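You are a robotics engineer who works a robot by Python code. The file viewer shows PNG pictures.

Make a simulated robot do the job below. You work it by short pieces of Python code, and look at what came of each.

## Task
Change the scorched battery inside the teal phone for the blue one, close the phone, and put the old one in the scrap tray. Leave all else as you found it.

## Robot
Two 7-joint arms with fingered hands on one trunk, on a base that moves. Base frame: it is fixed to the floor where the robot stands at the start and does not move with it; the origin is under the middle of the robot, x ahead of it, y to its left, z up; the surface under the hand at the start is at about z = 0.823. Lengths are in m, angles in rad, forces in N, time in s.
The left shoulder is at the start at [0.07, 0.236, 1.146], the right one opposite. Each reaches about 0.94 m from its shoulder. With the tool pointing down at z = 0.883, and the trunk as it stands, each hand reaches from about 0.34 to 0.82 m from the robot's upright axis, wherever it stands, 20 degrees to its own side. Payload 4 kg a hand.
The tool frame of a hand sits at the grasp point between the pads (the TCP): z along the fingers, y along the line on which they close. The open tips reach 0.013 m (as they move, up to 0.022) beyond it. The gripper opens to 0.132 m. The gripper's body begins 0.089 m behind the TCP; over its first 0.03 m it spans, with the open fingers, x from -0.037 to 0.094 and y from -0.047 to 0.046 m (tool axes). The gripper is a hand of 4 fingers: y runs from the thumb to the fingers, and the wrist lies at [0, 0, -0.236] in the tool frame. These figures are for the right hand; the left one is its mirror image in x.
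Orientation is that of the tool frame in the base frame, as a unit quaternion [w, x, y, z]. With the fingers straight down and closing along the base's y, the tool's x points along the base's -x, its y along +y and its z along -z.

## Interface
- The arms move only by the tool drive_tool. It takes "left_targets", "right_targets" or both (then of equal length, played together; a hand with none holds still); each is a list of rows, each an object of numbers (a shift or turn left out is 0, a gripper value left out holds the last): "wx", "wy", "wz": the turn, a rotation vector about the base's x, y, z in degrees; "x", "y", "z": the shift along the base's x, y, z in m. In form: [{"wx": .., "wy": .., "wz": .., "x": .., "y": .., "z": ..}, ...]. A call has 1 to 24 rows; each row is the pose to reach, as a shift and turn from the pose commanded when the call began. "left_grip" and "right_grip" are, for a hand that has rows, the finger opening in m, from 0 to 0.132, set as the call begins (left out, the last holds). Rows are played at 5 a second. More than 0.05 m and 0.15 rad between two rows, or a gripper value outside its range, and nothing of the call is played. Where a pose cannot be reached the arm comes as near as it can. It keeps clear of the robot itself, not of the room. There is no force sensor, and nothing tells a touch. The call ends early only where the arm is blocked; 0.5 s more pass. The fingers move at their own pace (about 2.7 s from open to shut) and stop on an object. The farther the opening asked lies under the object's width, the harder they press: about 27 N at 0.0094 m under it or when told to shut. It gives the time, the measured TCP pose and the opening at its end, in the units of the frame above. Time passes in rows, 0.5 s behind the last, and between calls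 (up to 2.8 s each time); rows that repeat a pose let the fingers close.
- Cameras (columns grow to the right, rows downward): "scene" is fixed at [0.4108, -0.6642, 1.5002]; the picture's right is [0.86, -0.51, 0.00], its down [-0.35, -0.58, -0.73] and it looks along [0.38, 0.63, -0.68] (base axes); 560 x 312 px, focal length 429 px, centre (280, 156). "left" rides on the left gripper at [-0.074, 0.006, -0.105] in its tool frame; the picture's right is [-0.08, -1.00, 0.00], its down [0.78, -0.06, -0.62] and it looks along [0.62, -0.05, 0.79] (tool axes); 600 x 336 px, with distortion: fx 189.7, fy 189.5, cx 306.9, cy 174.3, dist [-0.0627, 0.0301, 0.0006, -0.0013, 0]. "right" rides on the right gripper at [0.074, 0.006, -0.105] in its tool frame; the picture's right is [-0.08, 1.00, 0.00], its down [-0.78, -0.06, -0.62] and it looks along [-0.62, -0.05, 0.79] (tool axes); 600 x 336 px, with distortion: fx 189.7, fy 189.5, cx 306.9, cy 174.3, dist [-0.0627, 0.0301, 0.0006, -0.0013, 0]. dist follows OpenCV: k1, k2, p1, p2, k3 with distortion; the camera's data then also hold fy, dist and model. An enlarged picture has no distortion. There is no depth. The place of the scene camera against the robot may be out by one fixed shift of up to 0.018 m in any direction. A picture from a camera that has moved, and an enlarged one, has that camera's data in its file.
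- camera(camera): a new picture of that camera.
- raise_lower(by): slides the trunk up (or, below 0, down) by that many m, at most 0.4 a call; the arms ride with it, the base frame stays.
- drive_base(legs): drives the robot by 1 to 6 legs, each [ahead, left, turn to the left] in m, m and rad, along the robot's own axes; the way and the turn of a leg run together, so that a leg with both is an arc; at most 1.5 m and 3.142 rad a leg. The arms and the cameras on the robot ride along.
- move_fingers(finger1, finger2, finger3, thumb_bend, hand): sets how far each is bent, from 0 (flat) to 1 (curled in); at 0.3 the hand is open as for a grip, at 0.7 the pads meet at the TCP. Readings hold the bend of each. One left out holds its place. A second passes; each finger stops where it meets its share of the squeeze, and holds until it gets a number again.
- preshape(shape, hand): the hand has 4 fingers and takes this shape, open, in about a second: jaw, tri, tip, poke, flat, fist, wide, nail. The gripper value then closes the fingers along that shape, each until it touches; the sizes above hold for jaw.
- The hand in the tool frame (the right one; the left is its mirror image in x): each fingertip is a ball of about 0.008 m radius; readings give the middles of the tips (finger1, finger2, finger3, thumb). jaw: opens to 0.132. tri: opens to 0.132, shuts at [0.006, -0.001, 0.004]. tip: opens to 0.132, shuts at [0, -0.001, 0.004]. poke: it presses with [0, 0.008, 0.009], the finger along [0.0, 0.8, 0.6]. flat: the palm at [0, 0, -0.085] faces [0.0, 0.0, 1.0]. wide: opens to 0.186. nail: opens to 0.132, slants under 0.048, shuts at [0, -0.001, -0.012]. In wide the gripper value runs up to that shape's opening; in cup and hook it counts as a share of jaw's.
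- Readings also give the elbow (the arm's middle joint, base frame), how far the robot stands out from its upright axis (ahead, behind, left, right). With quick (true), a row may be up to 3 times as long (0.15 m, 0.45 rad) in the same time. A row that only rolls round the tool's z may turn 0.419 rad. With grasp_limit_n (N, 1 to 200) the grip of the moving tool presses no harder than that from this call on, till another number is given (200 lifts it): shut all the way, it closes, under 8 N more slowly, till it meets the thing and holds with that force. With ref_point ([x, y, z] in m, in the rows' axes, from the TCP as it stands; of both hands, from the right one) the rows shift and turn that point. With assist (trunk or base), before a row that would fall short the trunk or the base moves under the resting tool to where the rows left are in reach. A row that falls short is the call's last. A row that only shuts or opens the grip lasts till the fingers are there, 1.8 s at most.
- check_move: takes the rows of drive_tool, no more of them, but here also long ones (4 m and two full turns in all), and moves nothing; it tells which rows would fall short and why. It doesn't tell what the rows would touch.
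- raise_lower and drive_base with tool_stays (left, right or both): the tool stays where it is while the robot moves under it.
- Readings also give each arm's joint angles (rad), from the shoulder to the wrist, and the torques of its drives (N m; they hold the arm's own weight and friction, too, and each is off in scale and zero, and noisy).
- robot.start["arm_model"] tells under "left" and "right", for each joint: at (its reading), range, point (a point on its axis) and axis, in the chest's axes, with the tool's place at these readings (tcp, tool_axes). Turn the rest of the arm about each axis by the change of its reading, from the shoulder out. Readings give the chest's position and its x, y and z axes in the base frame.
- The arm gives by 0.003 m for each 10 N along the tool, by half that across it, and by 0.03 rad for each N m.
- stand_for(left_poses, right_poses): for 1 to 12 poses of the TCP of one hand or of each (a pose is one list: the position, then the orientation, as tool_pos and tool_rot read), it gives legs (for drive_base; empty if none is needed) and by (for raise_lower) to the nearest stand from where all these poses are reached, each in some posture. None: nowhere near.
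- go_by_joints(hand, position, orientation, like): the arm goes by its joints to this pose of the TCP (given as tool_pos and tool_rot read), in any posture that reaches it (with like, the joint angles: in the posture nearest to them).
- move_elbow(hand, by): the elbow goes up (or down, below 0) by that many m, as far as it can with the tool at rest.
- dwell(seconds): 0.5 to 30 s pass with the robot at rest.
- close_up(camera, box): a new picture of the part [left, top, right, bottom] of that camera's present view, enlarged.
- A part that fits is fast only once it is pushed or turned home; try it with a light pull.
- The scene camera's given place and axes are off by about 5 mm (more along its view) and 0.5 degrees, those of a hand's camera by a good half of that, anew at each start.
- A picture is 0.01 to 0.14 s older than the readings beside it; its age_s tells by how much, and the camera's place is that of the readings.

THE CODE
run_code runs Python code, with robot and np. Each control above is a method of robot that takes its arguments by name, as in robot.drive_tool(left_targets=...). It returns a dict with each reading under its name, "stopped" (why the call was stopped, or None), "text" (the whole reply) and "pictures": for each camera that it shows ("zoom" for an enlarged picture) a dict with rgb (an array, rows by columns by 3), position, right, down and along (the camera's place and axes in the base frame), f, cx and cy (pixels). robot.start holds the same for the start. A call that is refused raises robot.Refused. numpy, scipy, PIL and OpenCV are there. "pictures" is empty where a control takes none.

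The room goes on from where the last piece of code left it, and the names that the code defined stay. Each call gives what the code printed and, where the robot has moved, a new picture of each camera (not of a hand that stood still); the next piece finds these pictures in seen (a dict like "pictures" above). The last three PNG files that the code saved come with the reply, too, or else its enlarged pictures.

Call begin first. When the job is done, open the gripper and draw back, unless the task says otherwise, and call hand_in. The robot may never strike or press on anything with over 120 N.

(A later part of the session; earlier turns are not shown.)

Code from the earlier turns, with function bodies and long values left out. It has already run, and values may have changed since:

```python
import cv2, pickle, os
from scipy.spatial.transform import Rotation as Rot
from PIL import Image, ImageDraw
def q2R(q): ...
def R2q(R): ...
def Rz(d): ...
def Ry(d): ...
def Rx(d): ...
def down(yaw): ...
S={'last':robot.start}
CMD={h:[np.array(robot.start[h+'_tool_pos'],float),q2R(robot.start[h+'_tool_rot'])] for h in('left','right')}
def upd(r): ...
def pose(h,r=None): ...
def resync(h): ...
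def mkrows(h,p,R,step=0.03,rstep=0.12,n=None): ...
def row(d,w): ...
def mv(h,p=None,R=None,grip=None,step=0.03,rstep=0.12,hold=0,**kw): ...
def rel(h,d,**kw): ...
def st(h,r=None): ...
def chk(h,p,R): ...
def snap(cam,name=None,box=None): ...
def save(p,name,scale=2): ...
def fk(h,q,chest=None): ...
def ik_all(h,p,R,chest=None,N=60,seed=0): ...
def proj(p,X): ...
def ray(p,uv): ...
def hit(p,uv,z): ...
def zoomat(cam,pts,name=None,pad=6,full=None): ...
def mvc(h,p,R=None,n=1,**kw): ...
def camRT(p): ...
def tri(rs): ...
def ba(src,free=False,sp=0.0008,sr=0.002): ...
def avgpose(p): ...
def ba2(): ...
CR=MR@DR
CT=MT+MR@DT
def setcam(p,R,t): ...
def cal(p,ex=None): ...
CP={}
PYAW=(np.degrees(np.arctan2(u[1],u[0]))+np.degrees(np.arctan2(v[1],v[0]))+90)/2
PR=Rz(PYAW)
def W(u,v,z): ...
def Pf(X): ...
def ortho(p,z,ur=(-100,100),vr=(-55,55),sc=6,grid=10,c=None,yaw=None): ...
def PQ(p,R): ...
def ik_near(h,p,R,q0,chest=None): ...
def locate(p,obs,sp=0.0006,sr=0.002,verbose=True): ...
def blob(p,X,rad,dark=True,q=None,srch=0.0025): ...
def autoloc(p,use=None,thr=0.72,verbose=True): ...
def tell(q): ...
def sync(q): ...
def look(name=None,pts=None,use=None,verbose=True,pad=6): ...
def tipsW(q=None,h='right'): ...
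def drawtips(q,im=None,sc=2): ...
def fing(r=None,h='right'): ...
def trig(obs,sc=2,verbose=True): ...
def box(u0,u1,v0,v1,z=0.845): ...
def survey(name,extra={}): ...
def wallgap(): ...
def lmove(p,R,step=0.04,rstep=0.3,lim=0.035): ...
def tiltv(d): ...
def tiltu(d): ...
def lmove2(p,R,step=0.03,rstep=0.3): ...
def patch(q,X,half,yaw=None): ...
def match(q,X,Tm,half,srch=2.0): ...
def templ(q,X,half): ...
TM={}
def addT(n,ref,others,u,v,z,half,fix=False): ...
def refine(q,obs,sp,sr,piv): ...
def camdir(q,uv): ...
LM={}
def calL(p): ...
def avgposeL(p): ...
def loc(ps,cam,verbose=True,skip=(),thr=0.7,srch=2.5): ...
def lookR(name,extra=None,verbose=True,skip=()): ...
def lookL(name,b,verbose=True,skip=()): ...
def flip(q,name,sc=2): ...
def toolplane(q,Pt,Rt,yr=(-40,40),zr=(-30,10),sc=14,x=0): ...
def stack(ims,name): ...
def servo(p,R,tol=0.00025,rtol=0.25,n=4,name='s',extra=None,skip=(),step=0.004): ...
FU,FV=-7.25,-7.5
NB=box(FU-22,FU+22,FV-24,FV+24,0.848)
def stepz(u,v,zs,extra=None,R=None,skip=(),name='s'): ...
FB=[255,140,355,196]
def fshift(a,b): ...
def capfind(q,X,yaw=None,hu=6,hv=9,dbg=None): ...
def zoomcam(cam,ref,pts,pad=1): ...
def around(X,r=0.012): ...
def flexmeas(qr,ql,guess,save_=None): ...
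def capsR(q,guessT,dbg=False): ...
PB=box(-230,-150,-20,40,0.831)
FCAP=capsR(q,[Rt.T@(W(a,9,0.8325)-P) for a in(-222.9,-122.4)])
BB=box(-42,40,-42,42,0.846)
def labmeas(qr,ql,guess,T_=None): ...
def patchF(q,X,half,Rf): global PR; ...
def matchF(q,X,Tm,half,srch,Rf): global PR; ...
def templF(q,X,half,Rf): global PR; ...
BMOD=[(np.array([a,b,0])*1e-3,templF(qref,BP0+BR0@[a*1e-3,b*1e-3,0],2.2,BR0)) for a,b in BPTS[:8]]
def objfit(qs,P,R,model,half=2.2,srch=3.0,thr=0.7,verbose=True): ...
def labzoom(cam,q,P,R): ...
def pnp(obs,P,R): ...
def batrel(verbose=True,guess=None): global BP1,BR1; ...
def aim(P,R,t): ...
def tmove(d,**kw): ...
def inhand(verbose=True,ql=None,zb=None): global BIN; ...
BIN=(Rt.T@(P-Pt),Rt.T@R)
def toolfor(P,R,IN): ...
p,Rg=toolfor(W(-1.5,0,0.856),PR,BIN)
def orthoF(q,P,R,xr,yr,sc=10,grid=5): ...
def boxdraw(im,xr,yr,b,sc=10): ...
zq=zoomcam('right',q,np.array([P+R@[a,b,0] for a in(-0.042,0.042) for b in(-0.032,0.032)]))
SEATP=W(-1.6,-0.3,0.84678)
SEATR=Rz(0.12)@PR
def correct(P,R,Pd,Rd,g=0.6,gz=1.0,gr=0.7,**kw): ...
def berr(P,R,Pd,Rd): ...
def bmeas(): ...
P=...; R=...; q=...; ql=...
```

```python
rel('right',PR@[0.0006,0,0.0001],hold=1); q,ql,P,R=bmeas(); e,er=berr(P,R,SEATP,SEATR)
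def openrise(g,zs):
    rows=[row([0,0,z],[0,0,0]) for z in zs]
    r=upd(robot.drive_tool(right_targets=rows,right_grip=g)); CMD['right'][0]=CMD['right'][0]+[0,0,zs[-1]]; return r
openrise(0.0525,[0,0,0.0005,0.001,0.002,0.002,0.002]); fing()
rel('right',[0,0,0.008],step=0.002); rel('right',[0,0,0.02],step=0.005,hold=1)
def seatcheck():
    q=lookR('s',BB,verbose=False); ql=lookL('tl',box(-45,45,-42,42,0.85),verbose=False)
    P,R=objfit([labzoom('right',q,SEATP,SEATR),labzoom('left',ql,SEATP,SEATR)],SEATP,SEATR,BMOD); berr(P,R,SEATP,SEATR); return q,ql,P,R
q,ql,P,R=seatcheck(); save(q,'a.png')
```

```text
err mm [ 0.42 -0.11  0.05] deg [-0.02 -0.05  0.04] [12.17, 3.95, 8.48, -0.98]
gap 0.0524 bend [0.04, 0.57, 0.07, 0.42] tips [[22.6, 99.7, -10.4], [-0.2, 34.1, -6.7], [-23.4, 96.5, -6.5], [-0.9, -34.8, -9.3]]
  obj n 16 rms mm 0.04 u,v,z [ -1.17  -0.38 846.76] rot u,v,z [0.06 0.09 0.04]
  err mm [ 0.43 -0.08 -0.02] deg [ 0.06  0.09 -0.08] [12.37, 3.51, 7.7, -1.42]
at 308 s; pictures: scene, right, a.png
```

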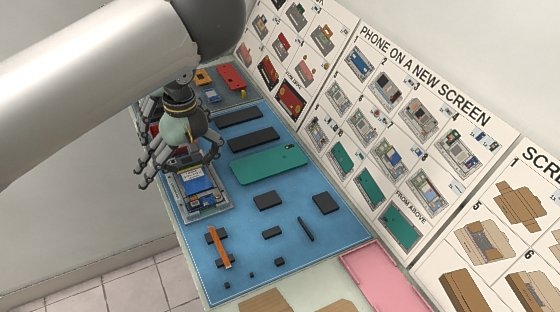

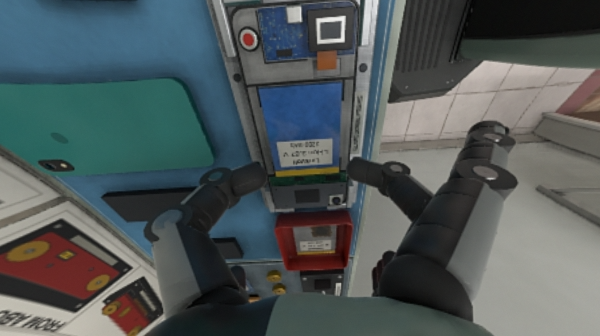

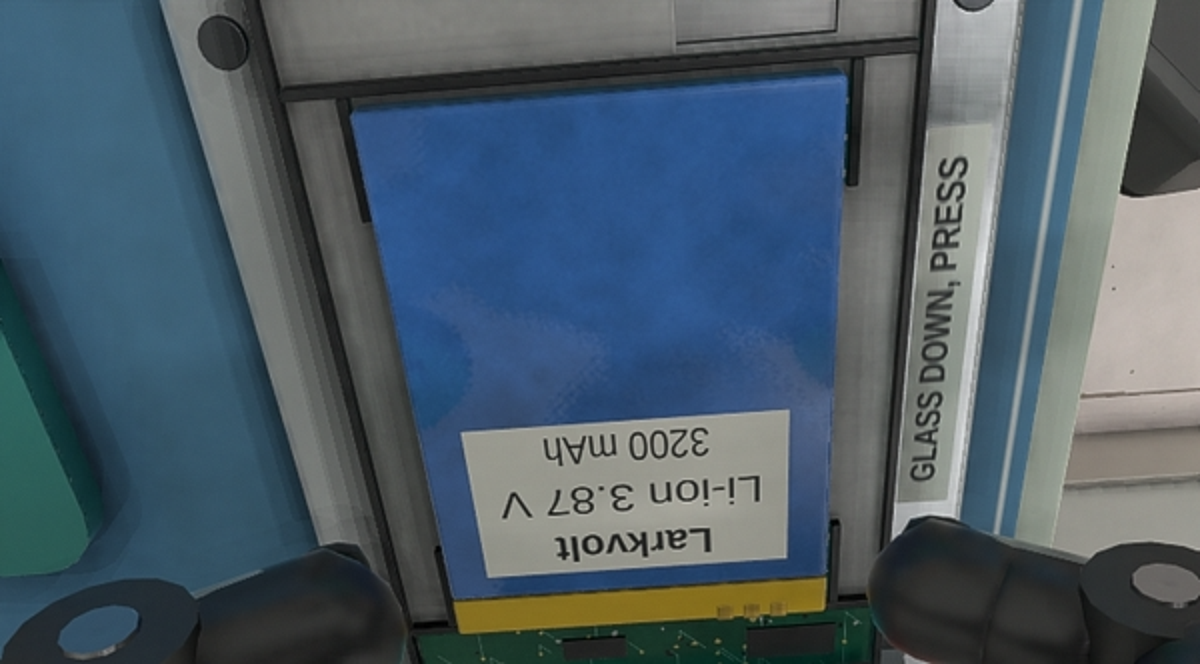

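```python
sync(q); mv('right',W(-1.5,0,0.86),down(PYAW),grip=0.016,step=0.004,hold=6); fing()
q=lookR('s',BB,verbose=False); sync(q)
q=stepz(-1.5,0,[0.848,0.845,0.843,0.8415,0.8403],BB,down(PYAW))
mv('right',hold=3)
mv('right',W(-1.5,0,0.846),step=0.002); mv('right',W(-1.5,0,0.872),step=0.006,hold=1,grip=0.02)
q,ql,P,R=seatcheck()
```

```text
gap 0.0152 bend [0.01, 0.71, 0.01, 0.54] tips [[22.7, 101.8, -12.4], [0.5, 15.4, -10.6], [-22.7, 102.3, -11.8], [0.3, -17.5, -12.8]]
cmd 0.8480 true [-0.7502  1.3164  0.8493] lag mm 1.26 [-0.48 -0.25 -0.16] [11.74, 3.15, 8.18, -1.07, 0.1, -0.25, 0.0] 0.0152
cmd 0.8450 true [-0.4872  0.569   0.847 ] lag mm 2.01 [-0.48 -0.29 -0.14] [12.11, 3.22, 8.17, -0.94, 0.1, -0.25, -0.06] 0.0152
cmd 0.8430 true [-1.2974  0.3385  0.8444] lag mm 1.42 [-0.51 -0.3  -0.15] [12.71, 3.71, 7.52, -0.71, 0.13, -0.16, 0.06] 0.0152
cmd 0.8415 true [-1.3542  0.9693  0.8435] lag mm 2.04 [-0.48 -0.34 -0.13] [11.89, 4.08, 6.93, -0.72, -0.03, -0.18, -0.11] 0.0155
cmd 0.8403 true [-1.7292  0.6572  0.8431] lag mm 2.84 [-0.42 -0.27 -0.14] [11.84, 3.73, 6.39, -0.63, 0.15, -0.38, 0.01] 0.0162
  obj n 14 rms mm 0.04 u,v,z [ -1.24  -0.44 846.76] rot u,v,z [0.04 0.17 0.07]
  err mm [ 0.36 -0.14 -0.02] deg [ 0.04  0.17 -0.05] [11.96, 4.44, 7.26, -0.09]
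at 318 s; pictures: scene, right, 1223_zoom.png, 1225_zoom.png, 1227_zoom.png
```

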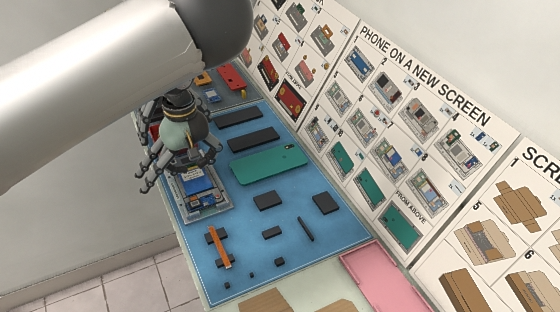

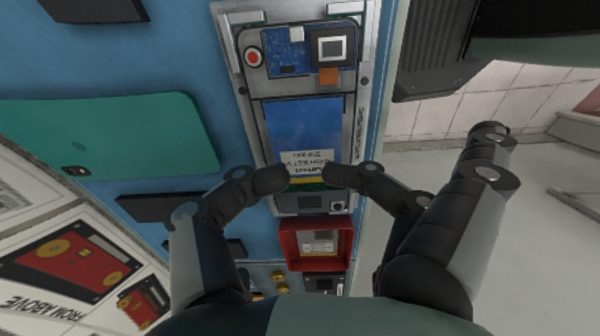

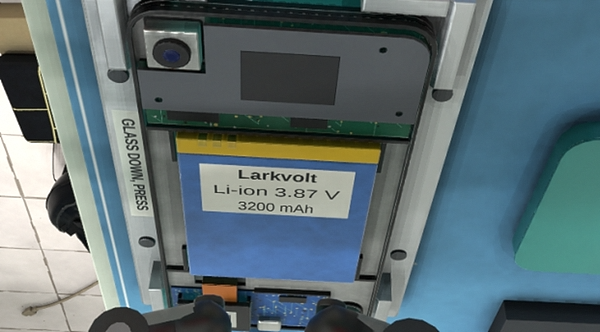

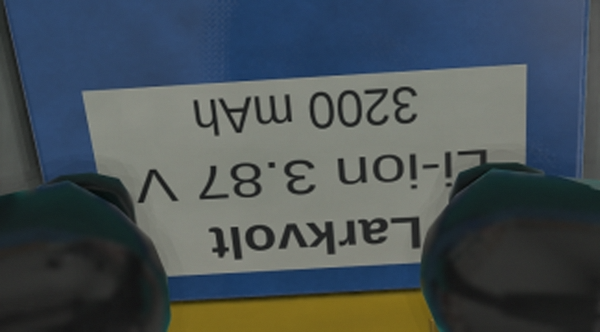

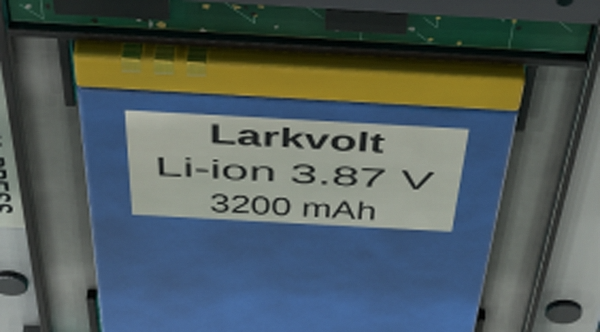

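```python
def press(u,v,zc,depth,extra=BB,skip=(),dz=0.001,R=None):
    "approach to 2 mm over the contact height zc (TCP), take out the offset, then press by depth"
    q=lookR('s',extra,verbose=False,skip=skip); sync(q)
    mv('right',W(u,v,zc+0.005),down(PYAW) if R is None else R,step=0.005,hold=1)
    mv('right',W(u,v,zc+0.003),step=0.001,hold=1)
    q=lookR('s',extra,verbose=False,skip=skip); print('hover',Pf(q['true'][0])); CMD['right'][0]=q['true'][0].copy()
    n=int(round(depth/dz))
    return stepz(u,v,[zc+0.001,zc]+[zc-dz*(i+1) for i in range(n)],extra,skip=skip)
q=press(-1.5,0,0.8438,0.0045,dz=0.0015); mv('right',hold=3)
rel('right',[0,0,0.007],step=0.002); mv('right',W(-1.5,0,0.872),step=0.006,hold=1)
q,ql,P,R=seatcheck(); save(q,'a.png')
```

```text
hover [-1.3078  0.714   0.8474]
cmd 0.8448 true [-1.749  -0.1515  0.8446] lag mm -0.23 [0.32 0.07 0.38] [12.26, 2.23, 7.98, -0.48, 0.07, -0.19, 0.02] 0.0188
cmd 0.8438 true [-1.7483 -0.2838  0.8443] lag mm 0.47 [0.29 0.06 0.37] [12.25, 2.93, 7.46, -1.19, 0.15, -0.2, -0.1] 0.0197
cmd 0.8423 true [-1.6006 -1.0725  0.8435] lag mm 1.18 [0.2  0.04 0.35] [11.78, 3.15, 7.53, -0.18, 0.17, 0.19, 0.04] 0.0203
cmd 0.8408 true [-1.5995 -0.9148  0.8434] lag mm 2.60 [0.14 0.04 0.36] [10.33, 2.05, 6.55, 0.33, 0.28, 0.08, 0.04] 0.0197
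cmd 0.8393 true [-1.5855 -0.738   0.8426] lag mm 3.30 [0.06 0.04 0.34] [9.82, 1.77, 5.77, 0.89, 0.2, 0.09, 0.07] 0.0212
  obj n 14 rms mm 0.03 u,v,z [ -1.15  -0.38 846.79] rot u,v,z [0.06 0.09 0.06]
  err mm [ 0.45 -0.08  0.01] deg [ 0.06  0.09 -0.06] [12.22, 3.19, 8.36, -1.96]
at 327 s; pictures: scene, a.png
```

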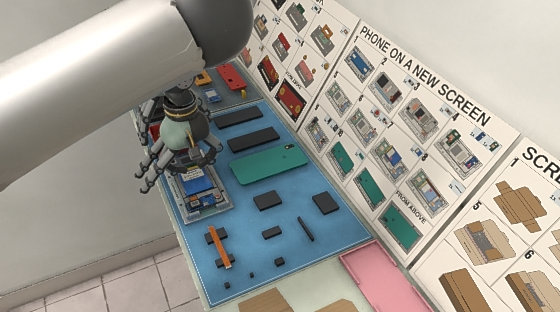

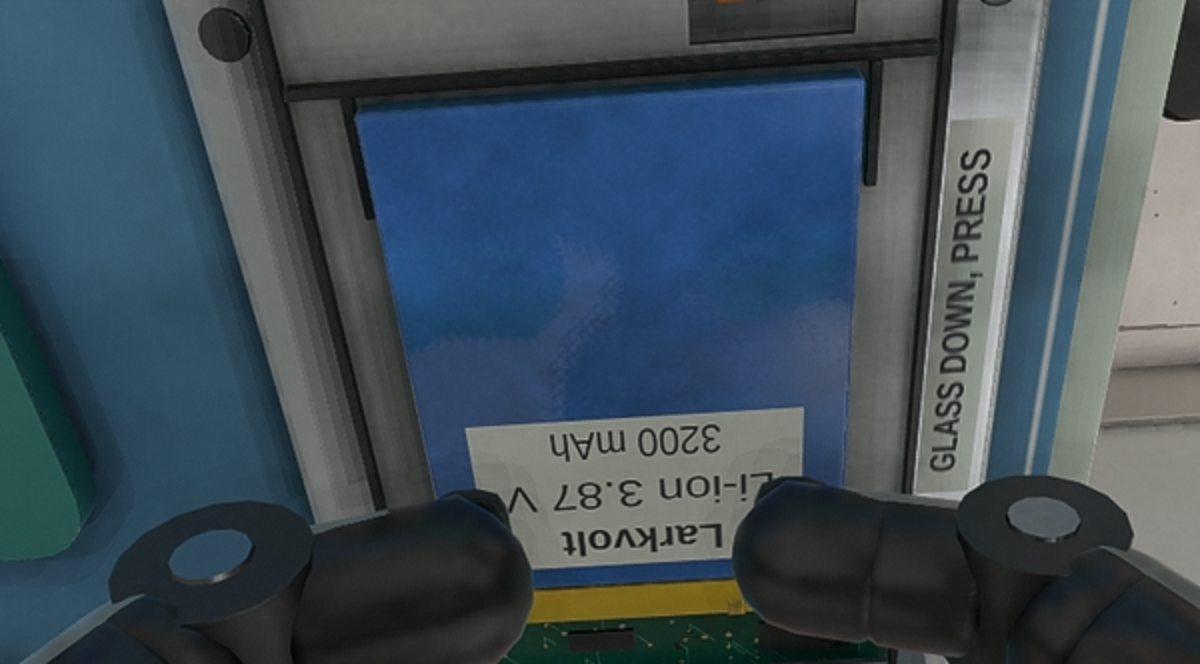

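```python
def servo2(p,R,tol=(0.4,0.4,0.25),n=8,extra=None,g=0.55,skip=()):
    for i in range(n+1):
        q=lookR('s',extra,verbose=False,skip=skip); P,Rt=q['true']; e,er=berr(P,Rt,p,R)
        if (np.all(np.abs(e)<tol) and np.abs(er).max()<0.45) or i==n: break
        correct(P,Rt,p.copy(),R,g=g,gz=0.7,gr=0.4)
    return q
sync(q); mv('right',W(-1.5,0,0.885),grip=0.016,hold=2)
mv('right',W(-172.7,10.1,0.86),down(PYAW-0.17),step=0.015,hold=2)
q=lookR('s',PB); P,Rt=q['true']; FCAP=capsR(q,[Rt.T@(c-P) for c in FCAP]); sync(q)
mid=Pf((FCAP[0]+FCAP[1])/2); d=FCAP[1]-FCAP[0]; fy=np.degrees(np.arctan2(d[1],d[0])); print(mid,fy); fing()
tp=W(mid[0],mid[1]+0.7,0.8288)
mv('right',tp+[0,0,0.008],down(fy),step=0.005,hold=1)
q=lookR('s',PB); sync(q); mv('right',tp+[0,0,0.0005],down(fy),step=0.002,hold=1)
q=servo2(tp,down(fy),extra=PB); P,Rt=q['true']; capsR(q,[Rt.T@(c-P) for c in FCAP])
ql=lookL('tl',box(-190,-150,-20,40,0.835)); flip(ql,'b.png'); save(snap('right',None,FB),'a.png')
```

```text
right marks 22 dx [-0.8 -1.  -0.3  2.2 -2.  -0.7] err max 0.15 med 0.05 []
true tool: u,v,z [-173.0912   11.4789    0.8606] rot about u,v,z [-0.23  0.17 -0.28]
  caps [-222.8586    9.5492    0.8326] [-122.3596    9.1187    0.8326] in tool [array([49.67, -2.06, 28.12]), array([-50.83,  -2.  ,  27.82])]
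[-172.6091    9.3339    0.8326] 84.77033112088093
gap 0.0156 bend [0.02, 0.71, 0.03, 0.54] tips [[22.7, 100.7, -12.2], [-0.5, 16.4, -11.2], [-23.2, 100.1, -9.7], [-0.4, -18.0, -11.7]]
right marks 11 dx [ 0.1  0.5  0.   2.3  1.1 -1.5] err max 0.12 med 0.05 []
true tool: u,v,z [-173.0298    9.0737    0.8356] rot about u,v,z [ 0.24 -0.23 -0.21]
  err mm [0.83 0.23 0.75] deg [-0.27 -0.03 -0.09] [11.19, -0.43, 7.24, 0.17]
  err mm [0.77 0.17 0.27] deg [-0.23  0.02  0.  ] [10.45, 1.03, 8.01, 1.45]
  err mm [ 0.29  0.03 -0.58] deg [-0.13  0.04  0.02] [11.38, 1.38, 7.2, 0.59]
  err mm [ 0.07 -0.15 -0.84] deg [-0.18  0.03 -0.01] [11.54, 0.95, 7.1, 0.45]
  err mm [-0.13  0.3   0.72] deg [ 0.14 -0.11  0.02] [11.37, 0.08, 7.19, 0.19]
  err mm [-0.05  0.36  0.48] deg [ 0.21 -0.21 -0.01] [11.24, 0.39, 7.37, 0.73]
  err mm [ 0.06 -0.64 -0.28] deg [ 0.08 -0.01 -0.01] [11.89, 0.26, 6.79, 1.67]
  err mm [-0.11 -0.19 -0.03] deg [-0.12  0.05 -0.01] [11.74, 1.5, 7.71, 1.36]
  caps [-222.8941    9.4954    0.8325] [-122.3952    9.0206    0.8325] in tool [array([50.18, -0.58, -3.73]), array([-50.32,  -0.61,  -3.82])]
left marks 16 dx [-0.6 -1.   0.5 -2.  -0.9 -3.2] err max 0.24 med 0.07 []
at 338 s; pictures: scene, right, b.png, a.png
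```

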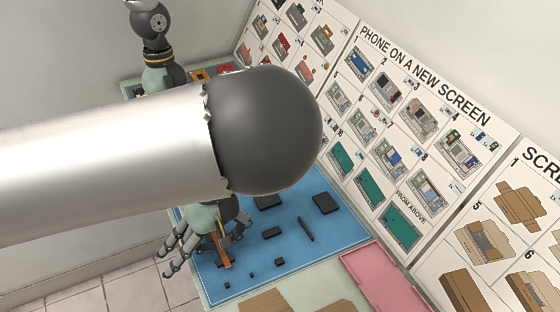

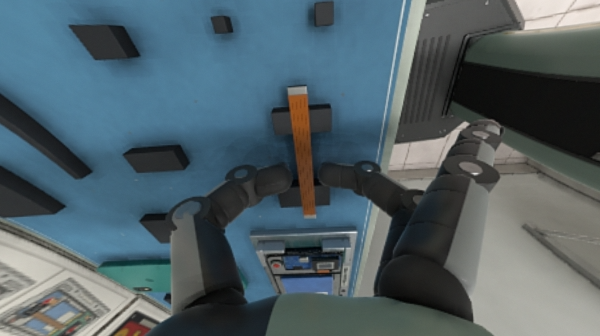

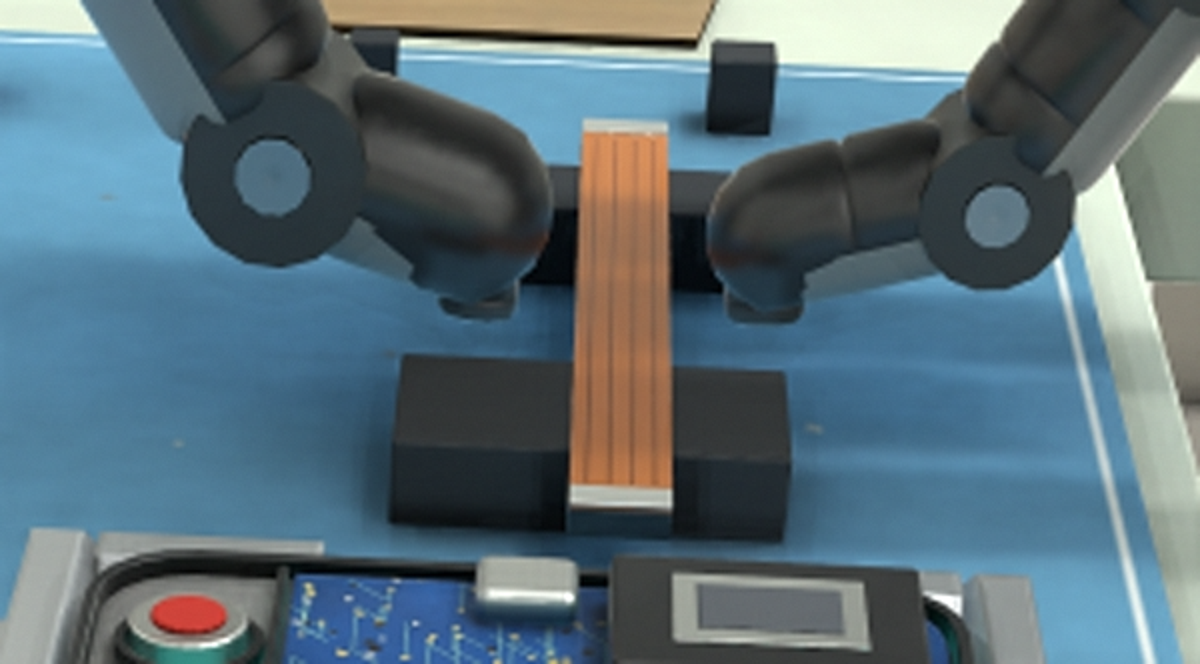

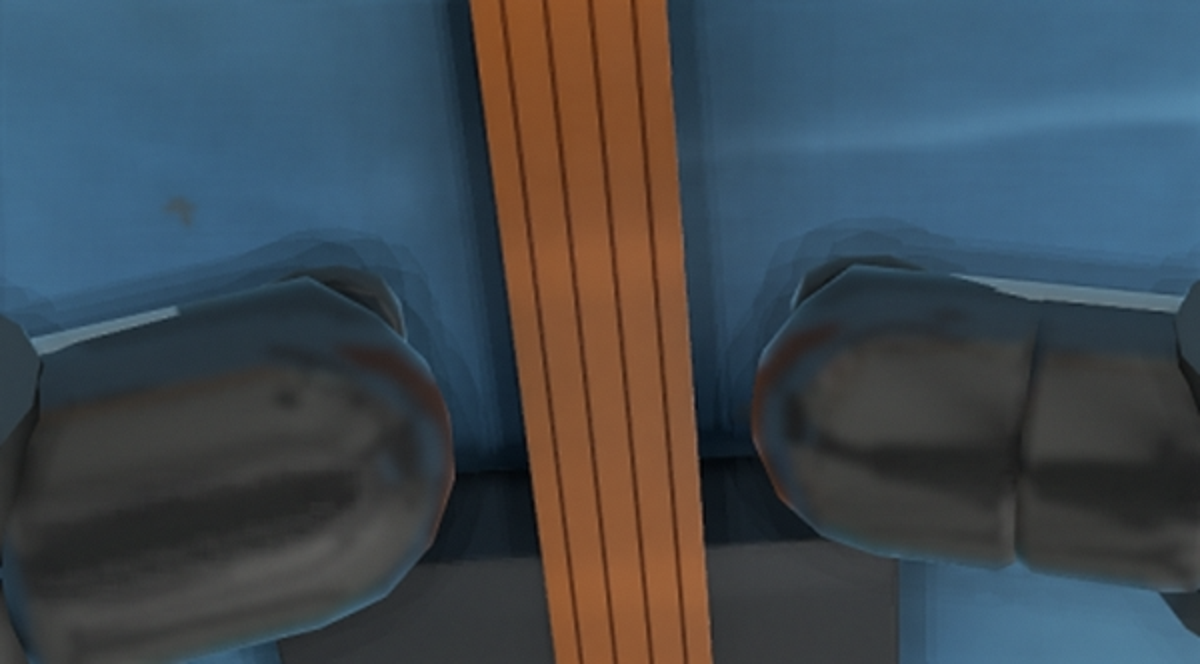

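```python
r=mv('right',grip=0.0,hold=8,grasp_limit_n=5); fing()
q=lookR('s',PB); P,Rt=q['true']; cs=capsR(q,[Rt.T@(c-P) for c in FCAP]); CAPT=[Rt.T@(c-P) for c in cs]
save(snap('right',None,FB),'a.png')
rel('right',[0,0,0.003],step=0.001,hold=2); fing()
q=lookR('s',PB); P,Rt=q['true']; cs=capsR(q,CAPT); CAPT=[Rt.T@(c-P) for c in cs]
ql=lookL('tl',box(-190,-120,-20,40,0.835)); flip(ql,'b.png')
```

```text
gap 0.0028 bend [0.15, 0.74, 0.22, 0.89] tips [[22.4, 89.0, 0.2], [-0.2, 8.5, -9.3], [-23.4, 83.4, 1.1], [0.1, -12.5, -12.5]]
right marks 12 dx [-1.   0.3 -0.6  2.2 -0.2 -2. ] err max 0.46 med 0.08 ['red']
true tool: u,v,z [-172.6521    9.7842    0.8289] rot about u,v,z [-0.16  0.02 -0.26]
  caps [-222.8992    8.6656    0.8326] [-122.4017    7.9534    0.8326] in tool [array([50.24, -1.36, -3.59]), array([-50.26,  -1.61,  -3.62])]
gap 0.0027 bend [0.15, 0.74, 0.22, 0.88] tips [[22.4, 89.0, 0.2], [-0.2, 8.5, -9.3], [-22.4, 81.7, 1.1], [0.1, -12.5, -12.5]]
right marks 12 dx [-1.2  0.4  0.   1.8  0.5 -1.2] err max 0.43 med 0.09 ['red']
true tool: u,v,z [-172.1879   10.2245    0.8317] rot about u,v,z [-0.08  0.05 -0.28]
  caps [-222.4117    9.1387    0.8351] [-121.9146    8.3795    0.8351] in tool [array([50.22, -1.33, -3.43]), array([-50.28,  -1.61,  -3.5 ])]
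left marks 17 dx [-0.5 -0.9  0.5 -2.1 -0.6 -3.2] err max 0.19 med 0.05 []
at 342 s; pictures: scene, right, a.png, b.png
```

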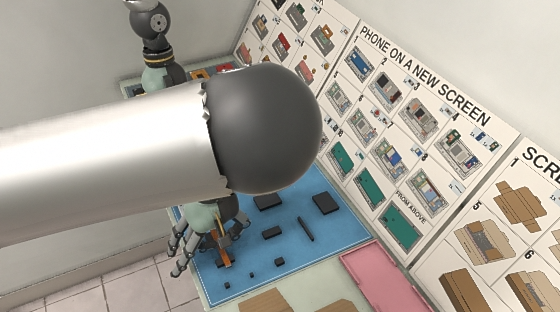

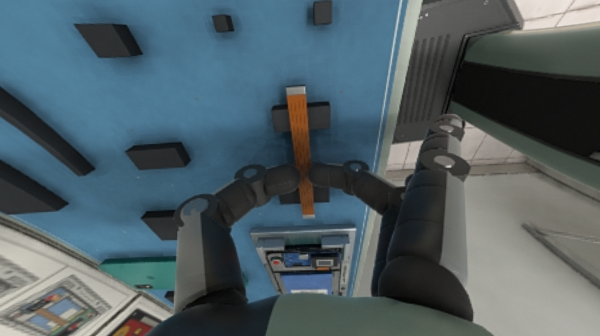

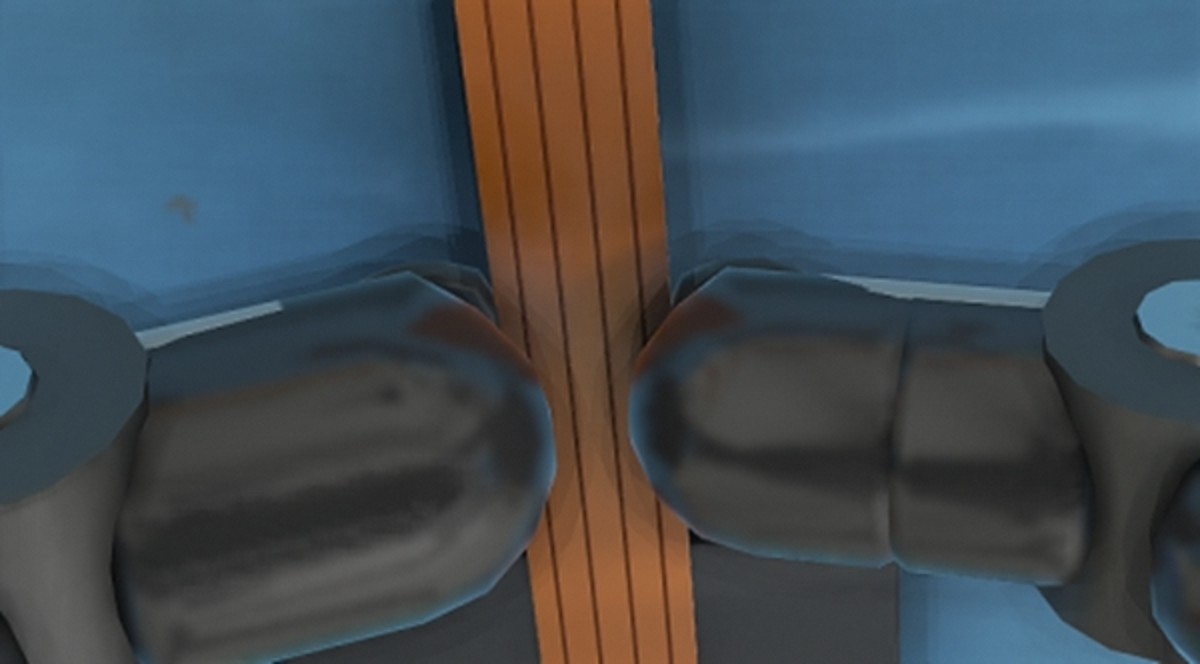

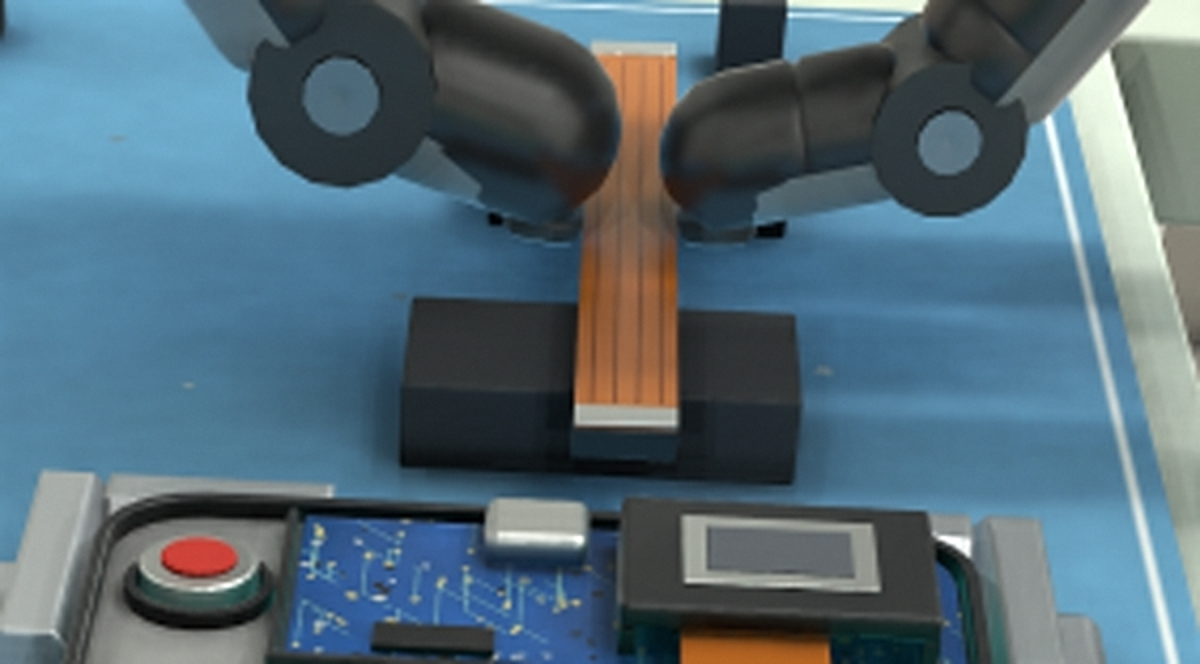

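```python
CAPS=[W(-57.6,-7.87,0.8478),W(43.0,-7.95,0.8478)]
def frame2(cs):
    x=cs[1]-cs[0]; x=x/np.linalg.norm(x); y=np.cross([0,0,1.],x); y/=np.linalg.norm(y); return (cs[0]+cs[1])/2,np.c_[x,y,np.cross(x,y)]
FSP,FSR=frame2(CAPS)
import io,contextlib
def fmeas(save_=None,guess=None,quiet=False):
    global CAPT
    q=lookR('s',NB,verbose=False); P,Rt=q['true']
    ql=lookL('tl',box(FU-15,FU+15,FV-30,FV+30,0.85),verbose=False)
    cs=flexmeas(q,ql,guess or [P+Rt@c for c in CAPT],save_)
    if guess is None: CAPT=[Rt.T@(c-P) for c in cs]
    return q,ql,cs
sync(q); rel('right',[0,0,0.04],step=0.005)
mv('right',W(-7.25,-6.4,0.87),down(PYAW+0.15),step=0.012,hold=1)
q=lookR('s',NB); sync(q); mv('right',W(-7.25,-6.4,0.851),down(PYAW+0.15),step=0.004,hold=1)
q,ql,cs=fmeas(); P,R=frame2(cs); berr(P,R,FSP,FSR)
for i,h in enumerate([4,2.5,2,2,2,2,2,2]):
    correct(P,R,FSP+[0,0,h*1e-3],FSR,g=0.5,gz=0.8,gr=0.5)
    q,ql,cs=fmeas('a.png'); P,R=frame2(cs); e,er=berr(P,R,FSP,FSR)
    if i>=2 and np.abs(e[:2]).max()<0.25 and abs(er[2])<0.2 and abs(er[1])<0.35: break
print(np.array(CAPT)*1e3)
```

```text
right marks 14 dx [ 0.2 -0.2 -0.8 -0.9  1.4 -1. ] err max 0.07 med 0.02 []
true tool: u,v,z [-6.4548 -7.5688  0.8701] rot about u,v,z [-0.05  0.21 -0.22]
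  cap [-57.6462  -8.2351   0.8551] corr 0.96 0.00 area 41 0 single: [-57.656   -8.3043   0.8551]
  cap [41.437  -4.1577  0.856 ] corr 0.91 0.36 area 39 30 miss 7.44
  err mm [-0.8   1.71  7.73] deg [ 0.01 -0.53  2.4 ] [12.84, 3.32, 8.48, -0.31]
  cap [-57.1676  -5.4093   0.852 ] corr 0.95 0.53 area 41 38 miss 6.53
  cap [39.7661 -5.2258  0.8547] corr 0.70 0.46 area 37 34 miss 8.09
  err mm [-1.4   2.59  5.57] deg [ 0.   -1.61  0.15] [12.34, 2.69, 8.34, -0.53]
  cap [-56.3333  -5.6132   0.851 ] corr 0.88 0.53 area 38 40 miss 6.74
  cap [41.1613 -5.9012  0.8506] corr 0.60 0.00 area 36 0 single: [41.3717 -9.9902  0.8506]
  err mm [-0.29  2.15  2.99] deg [ 0.    0.21 -0.12] [12.85, 3.59, 7.97, -0.61]
  cap [-57.5675  -6.799    0.852 ] corr 0.65 0.37 area 33 38 miss 9.47
  cap [40.8529 -7.6303  0.8501] corr 0.55 0.00 area 34 0 single: [ 41.0696 -12.175    0.8501]
  err mm [-1.06  0.7   3.22] deg [ 0.01  1.09 -0.44] [12.76, 3.98, 7.81, -0.48]
  cap [-57.6364  -6.7941   0.8519] corr 0.65 0.38 area 33 37 miss 9.16
  cap [41.0868 -8.3321  0.8499] corr 0.62 0.00 area 36 0 single: [ 41.1191 -12.5383   0.8499]
  err mm [-0.97  0.35  3.12] deg [ 0.01  1.16 -0.85] [12.16, 3.29, 7.67, -1.0]
  cap [-58.1524  -6.8439   0.8516] corr 0.65 0.38 area 34 37 miss 9.19
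  cap [40.438  -8.0669  0.85  ] corr 0.65 0.00 area 35 0 single: [ 40.3162 -12.3383   0.85  ]
  err mm [-1.56  0.45  3.03] deg [ 0.01  0.94 -0.67] [12.28, 2.62, 6.88, -0.35]
  cap [-58.1659  -6.7578   0.8517] corr 0.64 0.44 area 33 38 miss 9.04
  cap [40.5182 -8.0967  0.8503] corr 0.66 0.00 area 36 0 single: [ 40.1258 -12.316    0.8503]
  err mm [-1.52  0.48  3.18] deg [ 0.01  0.82 -0.73] [11.35, 1.83, 7.23, -0.34]
  cap [-57.5535  -6.927    0.8519] corr 0.62 0.35 area 32 37 miss 9.30
  cap [41.2826 -8.081   0.8502] corr 0.54 0.00 area 35 0 single: [ 40.7624 -12.4366   0.8502]
  err mm [-0.84  0.41  3.26] deg [ 0.01  0.95 -0.62] [10.97, 2.46, 7.59, 0.05]
  cap [-56.9483  -7.1333   0.8522] corr 0.57 0.32 area 32 37 miss 9.47
  cap [41.9973 -8.1498  0.8505] corr 0.50 0.00 area 33 0 single: [ 41.2095 -12.6688   0.8505]
  err mm [-0.18  0.27  3.52] deg [ 0.01  0.99 -0.54] [10.8, 2.45, 7.03, -0.17]
[[ 52.0258   4.9559 -10.5036]
 [-46.8202   2.4283  -6.3497]]
at 354 s; pictures: scene, right, a.png
```

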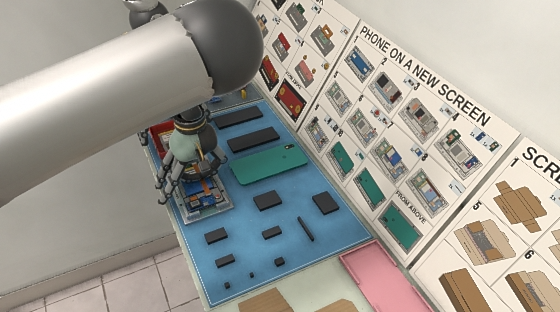

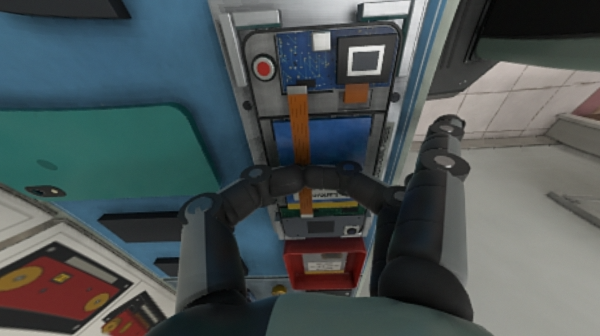

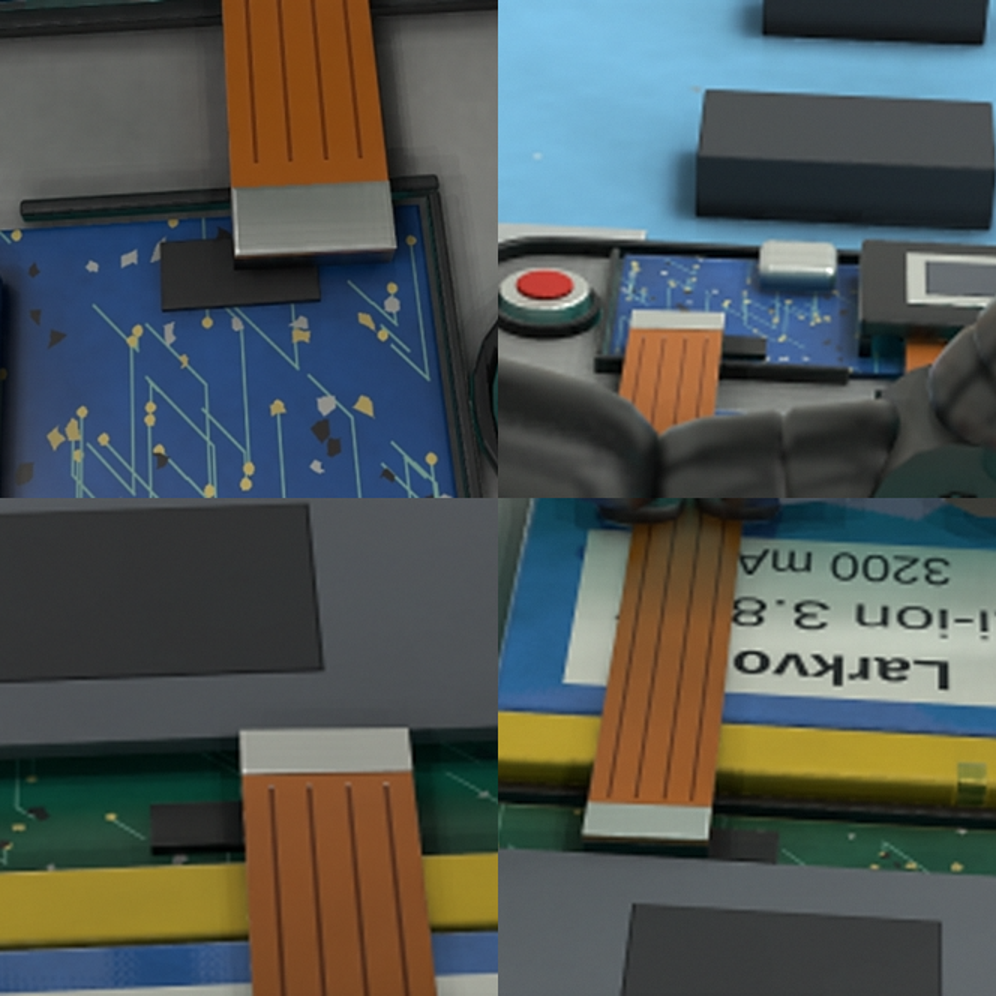

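```python
fing(); st('right')
q=lookR('s',NB); print('cmd',Pf(CMD['right'][0]))
rel('right',[0,0,0.004],step=0.002); rel('right',[0,0,0.006],step=0.002,hold=1); fing()
rel('right',[0,0,0.015],step=0.004,hold=1)
q=lookR('s',box(-65,50,-30,15,0.848)); ortho(q,0.8478,ur=(-70,55),vr=(-35,20),sc=9,grid=5).save('a.png')
ql=lookL('tl',box(FU-15,FU+15,FV-30,FV+30,0.85)); print(ql['position'],CP['Lf']['position'],snap('left')['position']); flip(CP['tl*'][1],'b.png')
```

```text
gap 0.0001 bend [0.15, 0.76, 0.22, 0.9] tips [[22.4, 89.0, 0.2], [-0.1, 4.5, -11.8], [-23.4, 81.4, 2.2], [0.4, -9.2, -14.0]]
right t 354.0 pos [ 0.5831 -0.0493  0.8435] err mm [ 0.1 -0.7  3.3] rot err [-0.05  0.24  0.27] gap 0.0001 q [1.772, 0.063, -2.046, 1.74, -1.061, 0.117, 0.162] tq [10.8, 2.45, 7.03, -0.17, 0.59, -0.12, -0.06]
right marks 16 dx [-0.4 -0.4 -0.9 -0.9 -1.8  0.6] err max 0.09 med 0.03 []
true tool: u,v,z [ -4.6089 -11.2912   0.843 ] rot about u,v,z [ 0.01 -1.42  0.87]
cmd [ -2.7643 -10.7606   0.8402]
gap 0.0001 bend [0.15, 0.76, 0.22, 0.89] tips [[22.4, 89.0, 0.2], [-0.1, 4.5, -11.8], [-23.4, 81.4, 2.2], [0.2, -9.6, -12.9]]
right marks 15 dx [-0.5  0.4 -0.4  1.2 -0.3  1.8] err max 0.11 med 0.03 []
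true tool: u,v,z [ -3.9573 -10.7848   0.865 ] rot about u,v,z [ 0.17 -1.48  0.96]
left marks 0 dx [0. 0. 0. 0. 0. 0.] err max 0.00 med 0.00 
[0.5946 0.1676 0.9813] [0.593  0.1657 0.9823] [0.5893 0.1703 0.9862]
at 357 s; pictures: scene, right, a.png, b.png
```

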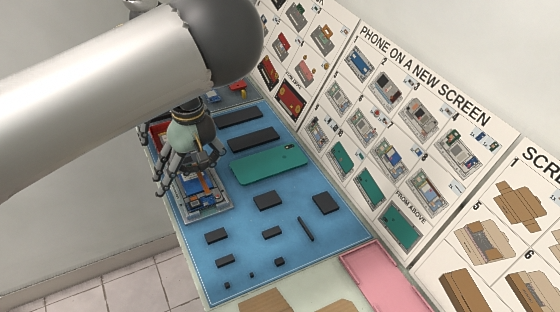

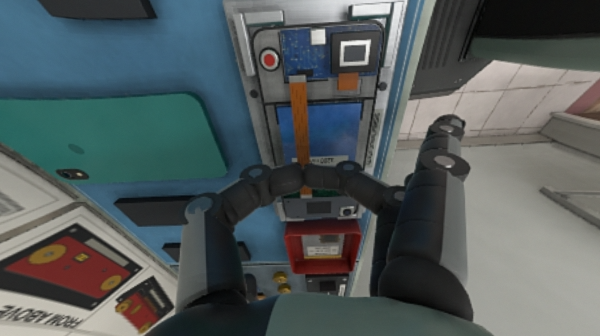

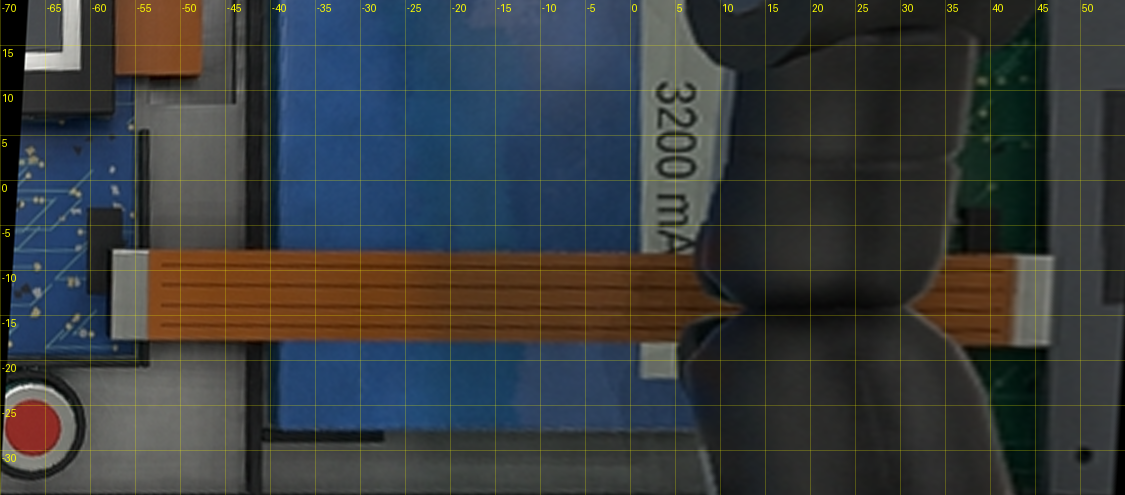

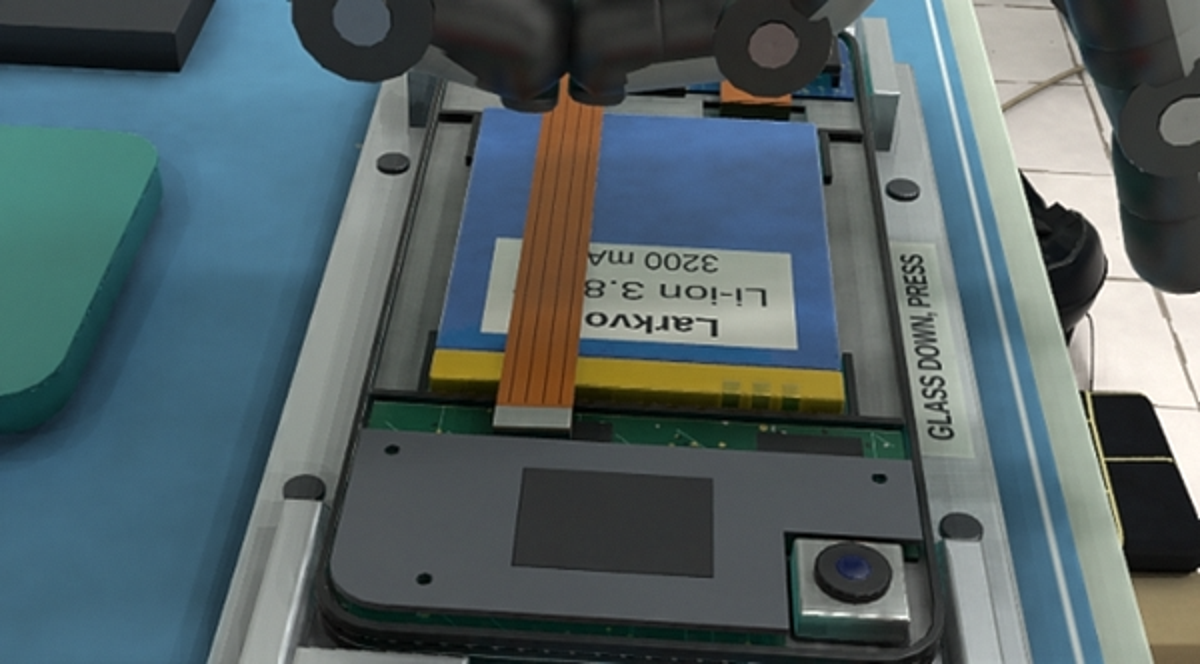

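```python
def loc(ps,cam,verbose=True,skip=(),thr=0.7,srch=2.5,need=5):
    q0=cal(ps[0]) if cam=='right' else calL(ps[0]); R,t=camRT(q0)
    piv=t-R@CR.T@CT if cam=='right' else t+R[:,2]*0.13
    starts=[(R,t,srch),(R,t,6.0)]
    if cam=='left' and 'good' in LM and np.linalg.norm(LM['good'][1]-t)<0.008: starts=[(*LM['good'],srch)]+starts+[(R,t,10.)]
    best=None
    for Rc,tc,s0 in starts:
        used=[]; e=np.ones(1); x=np.zeros(6)
        for it in range(3 if s0>3 else 2):
            obs=[];used=[]
            for n,(X,Tm,half) in TM.items():
                if n in skip: continue
                for p in sorted(ps,key=lambda p:-p['f']):
                    q=setcam(p,Rc,tc); Y,c=match(q,X,Tm,half,s0 if it==0 else 1.5)
                    if Y is not None and c>thr:
                        d=(Y-tc)@Rc; obs.append((X,d/np.linalg.norm(d))); used.append(n); break
            if len(obs)==0: break
            (Rc,tc),x,e=refine(q0,obs,0.0007 if cam=='right' else 0.002,0.002 if cam=='right' else 0.006,piv)
        n_ok=int((e<0.25).sum()) if used else 0
        if best is None or n_ok>best[0]: best=(n_ok,Rc,tc,x,e,used)
        if n_ok>=need: break
    n_ok,Rc,tc,x,e,used=best
    if verbose: print(cam,'marks',n_ok,'/',len(used),'dx',np.round(x*1e3,1),'err max %.2f med %.2f'%(e.max(),np.median(e)))
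    if n_ok<need:
        if STRICT[0]: raise RuntimeError('%s camera not located: %d marks'%(cam,n_ok))
        print('WARNING',cam,'only',n_ok,'marks')
    elif cam=='left': LM['good']=(Rc,tc)
    out=[setcam(p,Rc,tc) for p in ps]
    if cam=='right':
        Rt=Rc@CR.T
        for q in out: q['true']=(tc-Rt@CT,Rt)
    return out
STRICT=[True]
def flexmeas(qr,ql,guess,save_=None,strict=True):
    out=[];ims=[];txt=''
    for X in guess:
        zr=zoomcam('right',qr,around(X)); zl=zoomcam('left',ql,around(X)); ims+=[zr['rgb'][::-1,::-1][:,134:466],zl['rgb'][::-1,::-1][:,134:466]]
        for it in range(2):
            a,ca,aa=capfind(zr,X); b,cb,ab=capfind(zl,X)
            if a is None or b is None: raise RuntimeError('cap not found')
            X=tri([(zr['position'],a-zr['position']),(zl['position'],b-zl['position'])])
        miss=np.linalg.norm(a-b)*1e3
        txt+='  cap %s c %.2f %.2f miss %.2f'%(np.round(Pf(X)*[1,1,1e3],2),ca,cb,miss)
        if strict and (miss>0.6 or min(ca,cb)<0.7): print(txt); raise RuntimeError('bad cap fit')
        out.append(X)
    print(txt)
    if save_: Image.fromarray(np.vstack([np.hstack(ims[:2]),np.hstack(ims[2:])])).resize((996,996),Image.BICUBIC).save(save_)
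    return out
sync(q); mv('right',W(-5.7,-12.3,0.855),down(PYAW-0.3),grip=0.016,step=0.004,hold=7); fing()
ql=lookL('tl',box(FU-15,FU+15,FV-30,FV+30,0.85))
q,ql,cs=fmeas('a.png',guess=[W(-55.8,-12.8,0.8478),W(44.8,-13.3,0.8478)])
P,R=objfit([labzoom('right',q,SEATP,SEATR),labzoom('left',ql,SEATP,SEATR)],SEATP,SEATR,BMOD)
```

```text
gap 0.0152 bend [0.01, 0.71, 0.01, 0.55] tips [[23.4, 102.5, -12.5], [-0.2, 16.5, -11.7], [-23.1, 102.8, -11.3], [0.4, -18.0, -12.2]]
left marks 11 / 12 dx [-1.8 -2.   1.7 -4.  -1.  -3.5] err max 0.41 med 0.03
  cap [-55.55 -12.74 847.58] c 0.95 0.91 miss 0.02  cap [ 45.1  -13.44 847.59] c 0.88 0.95 miss 0.01
  obj n 10 rms mm 0.01 u,v,z [ -1.13  -0.38 846.76] rot u,v,z [ 0.1   0.08 -0.04]
at 359 s; pictures: scene, right, a.png
```

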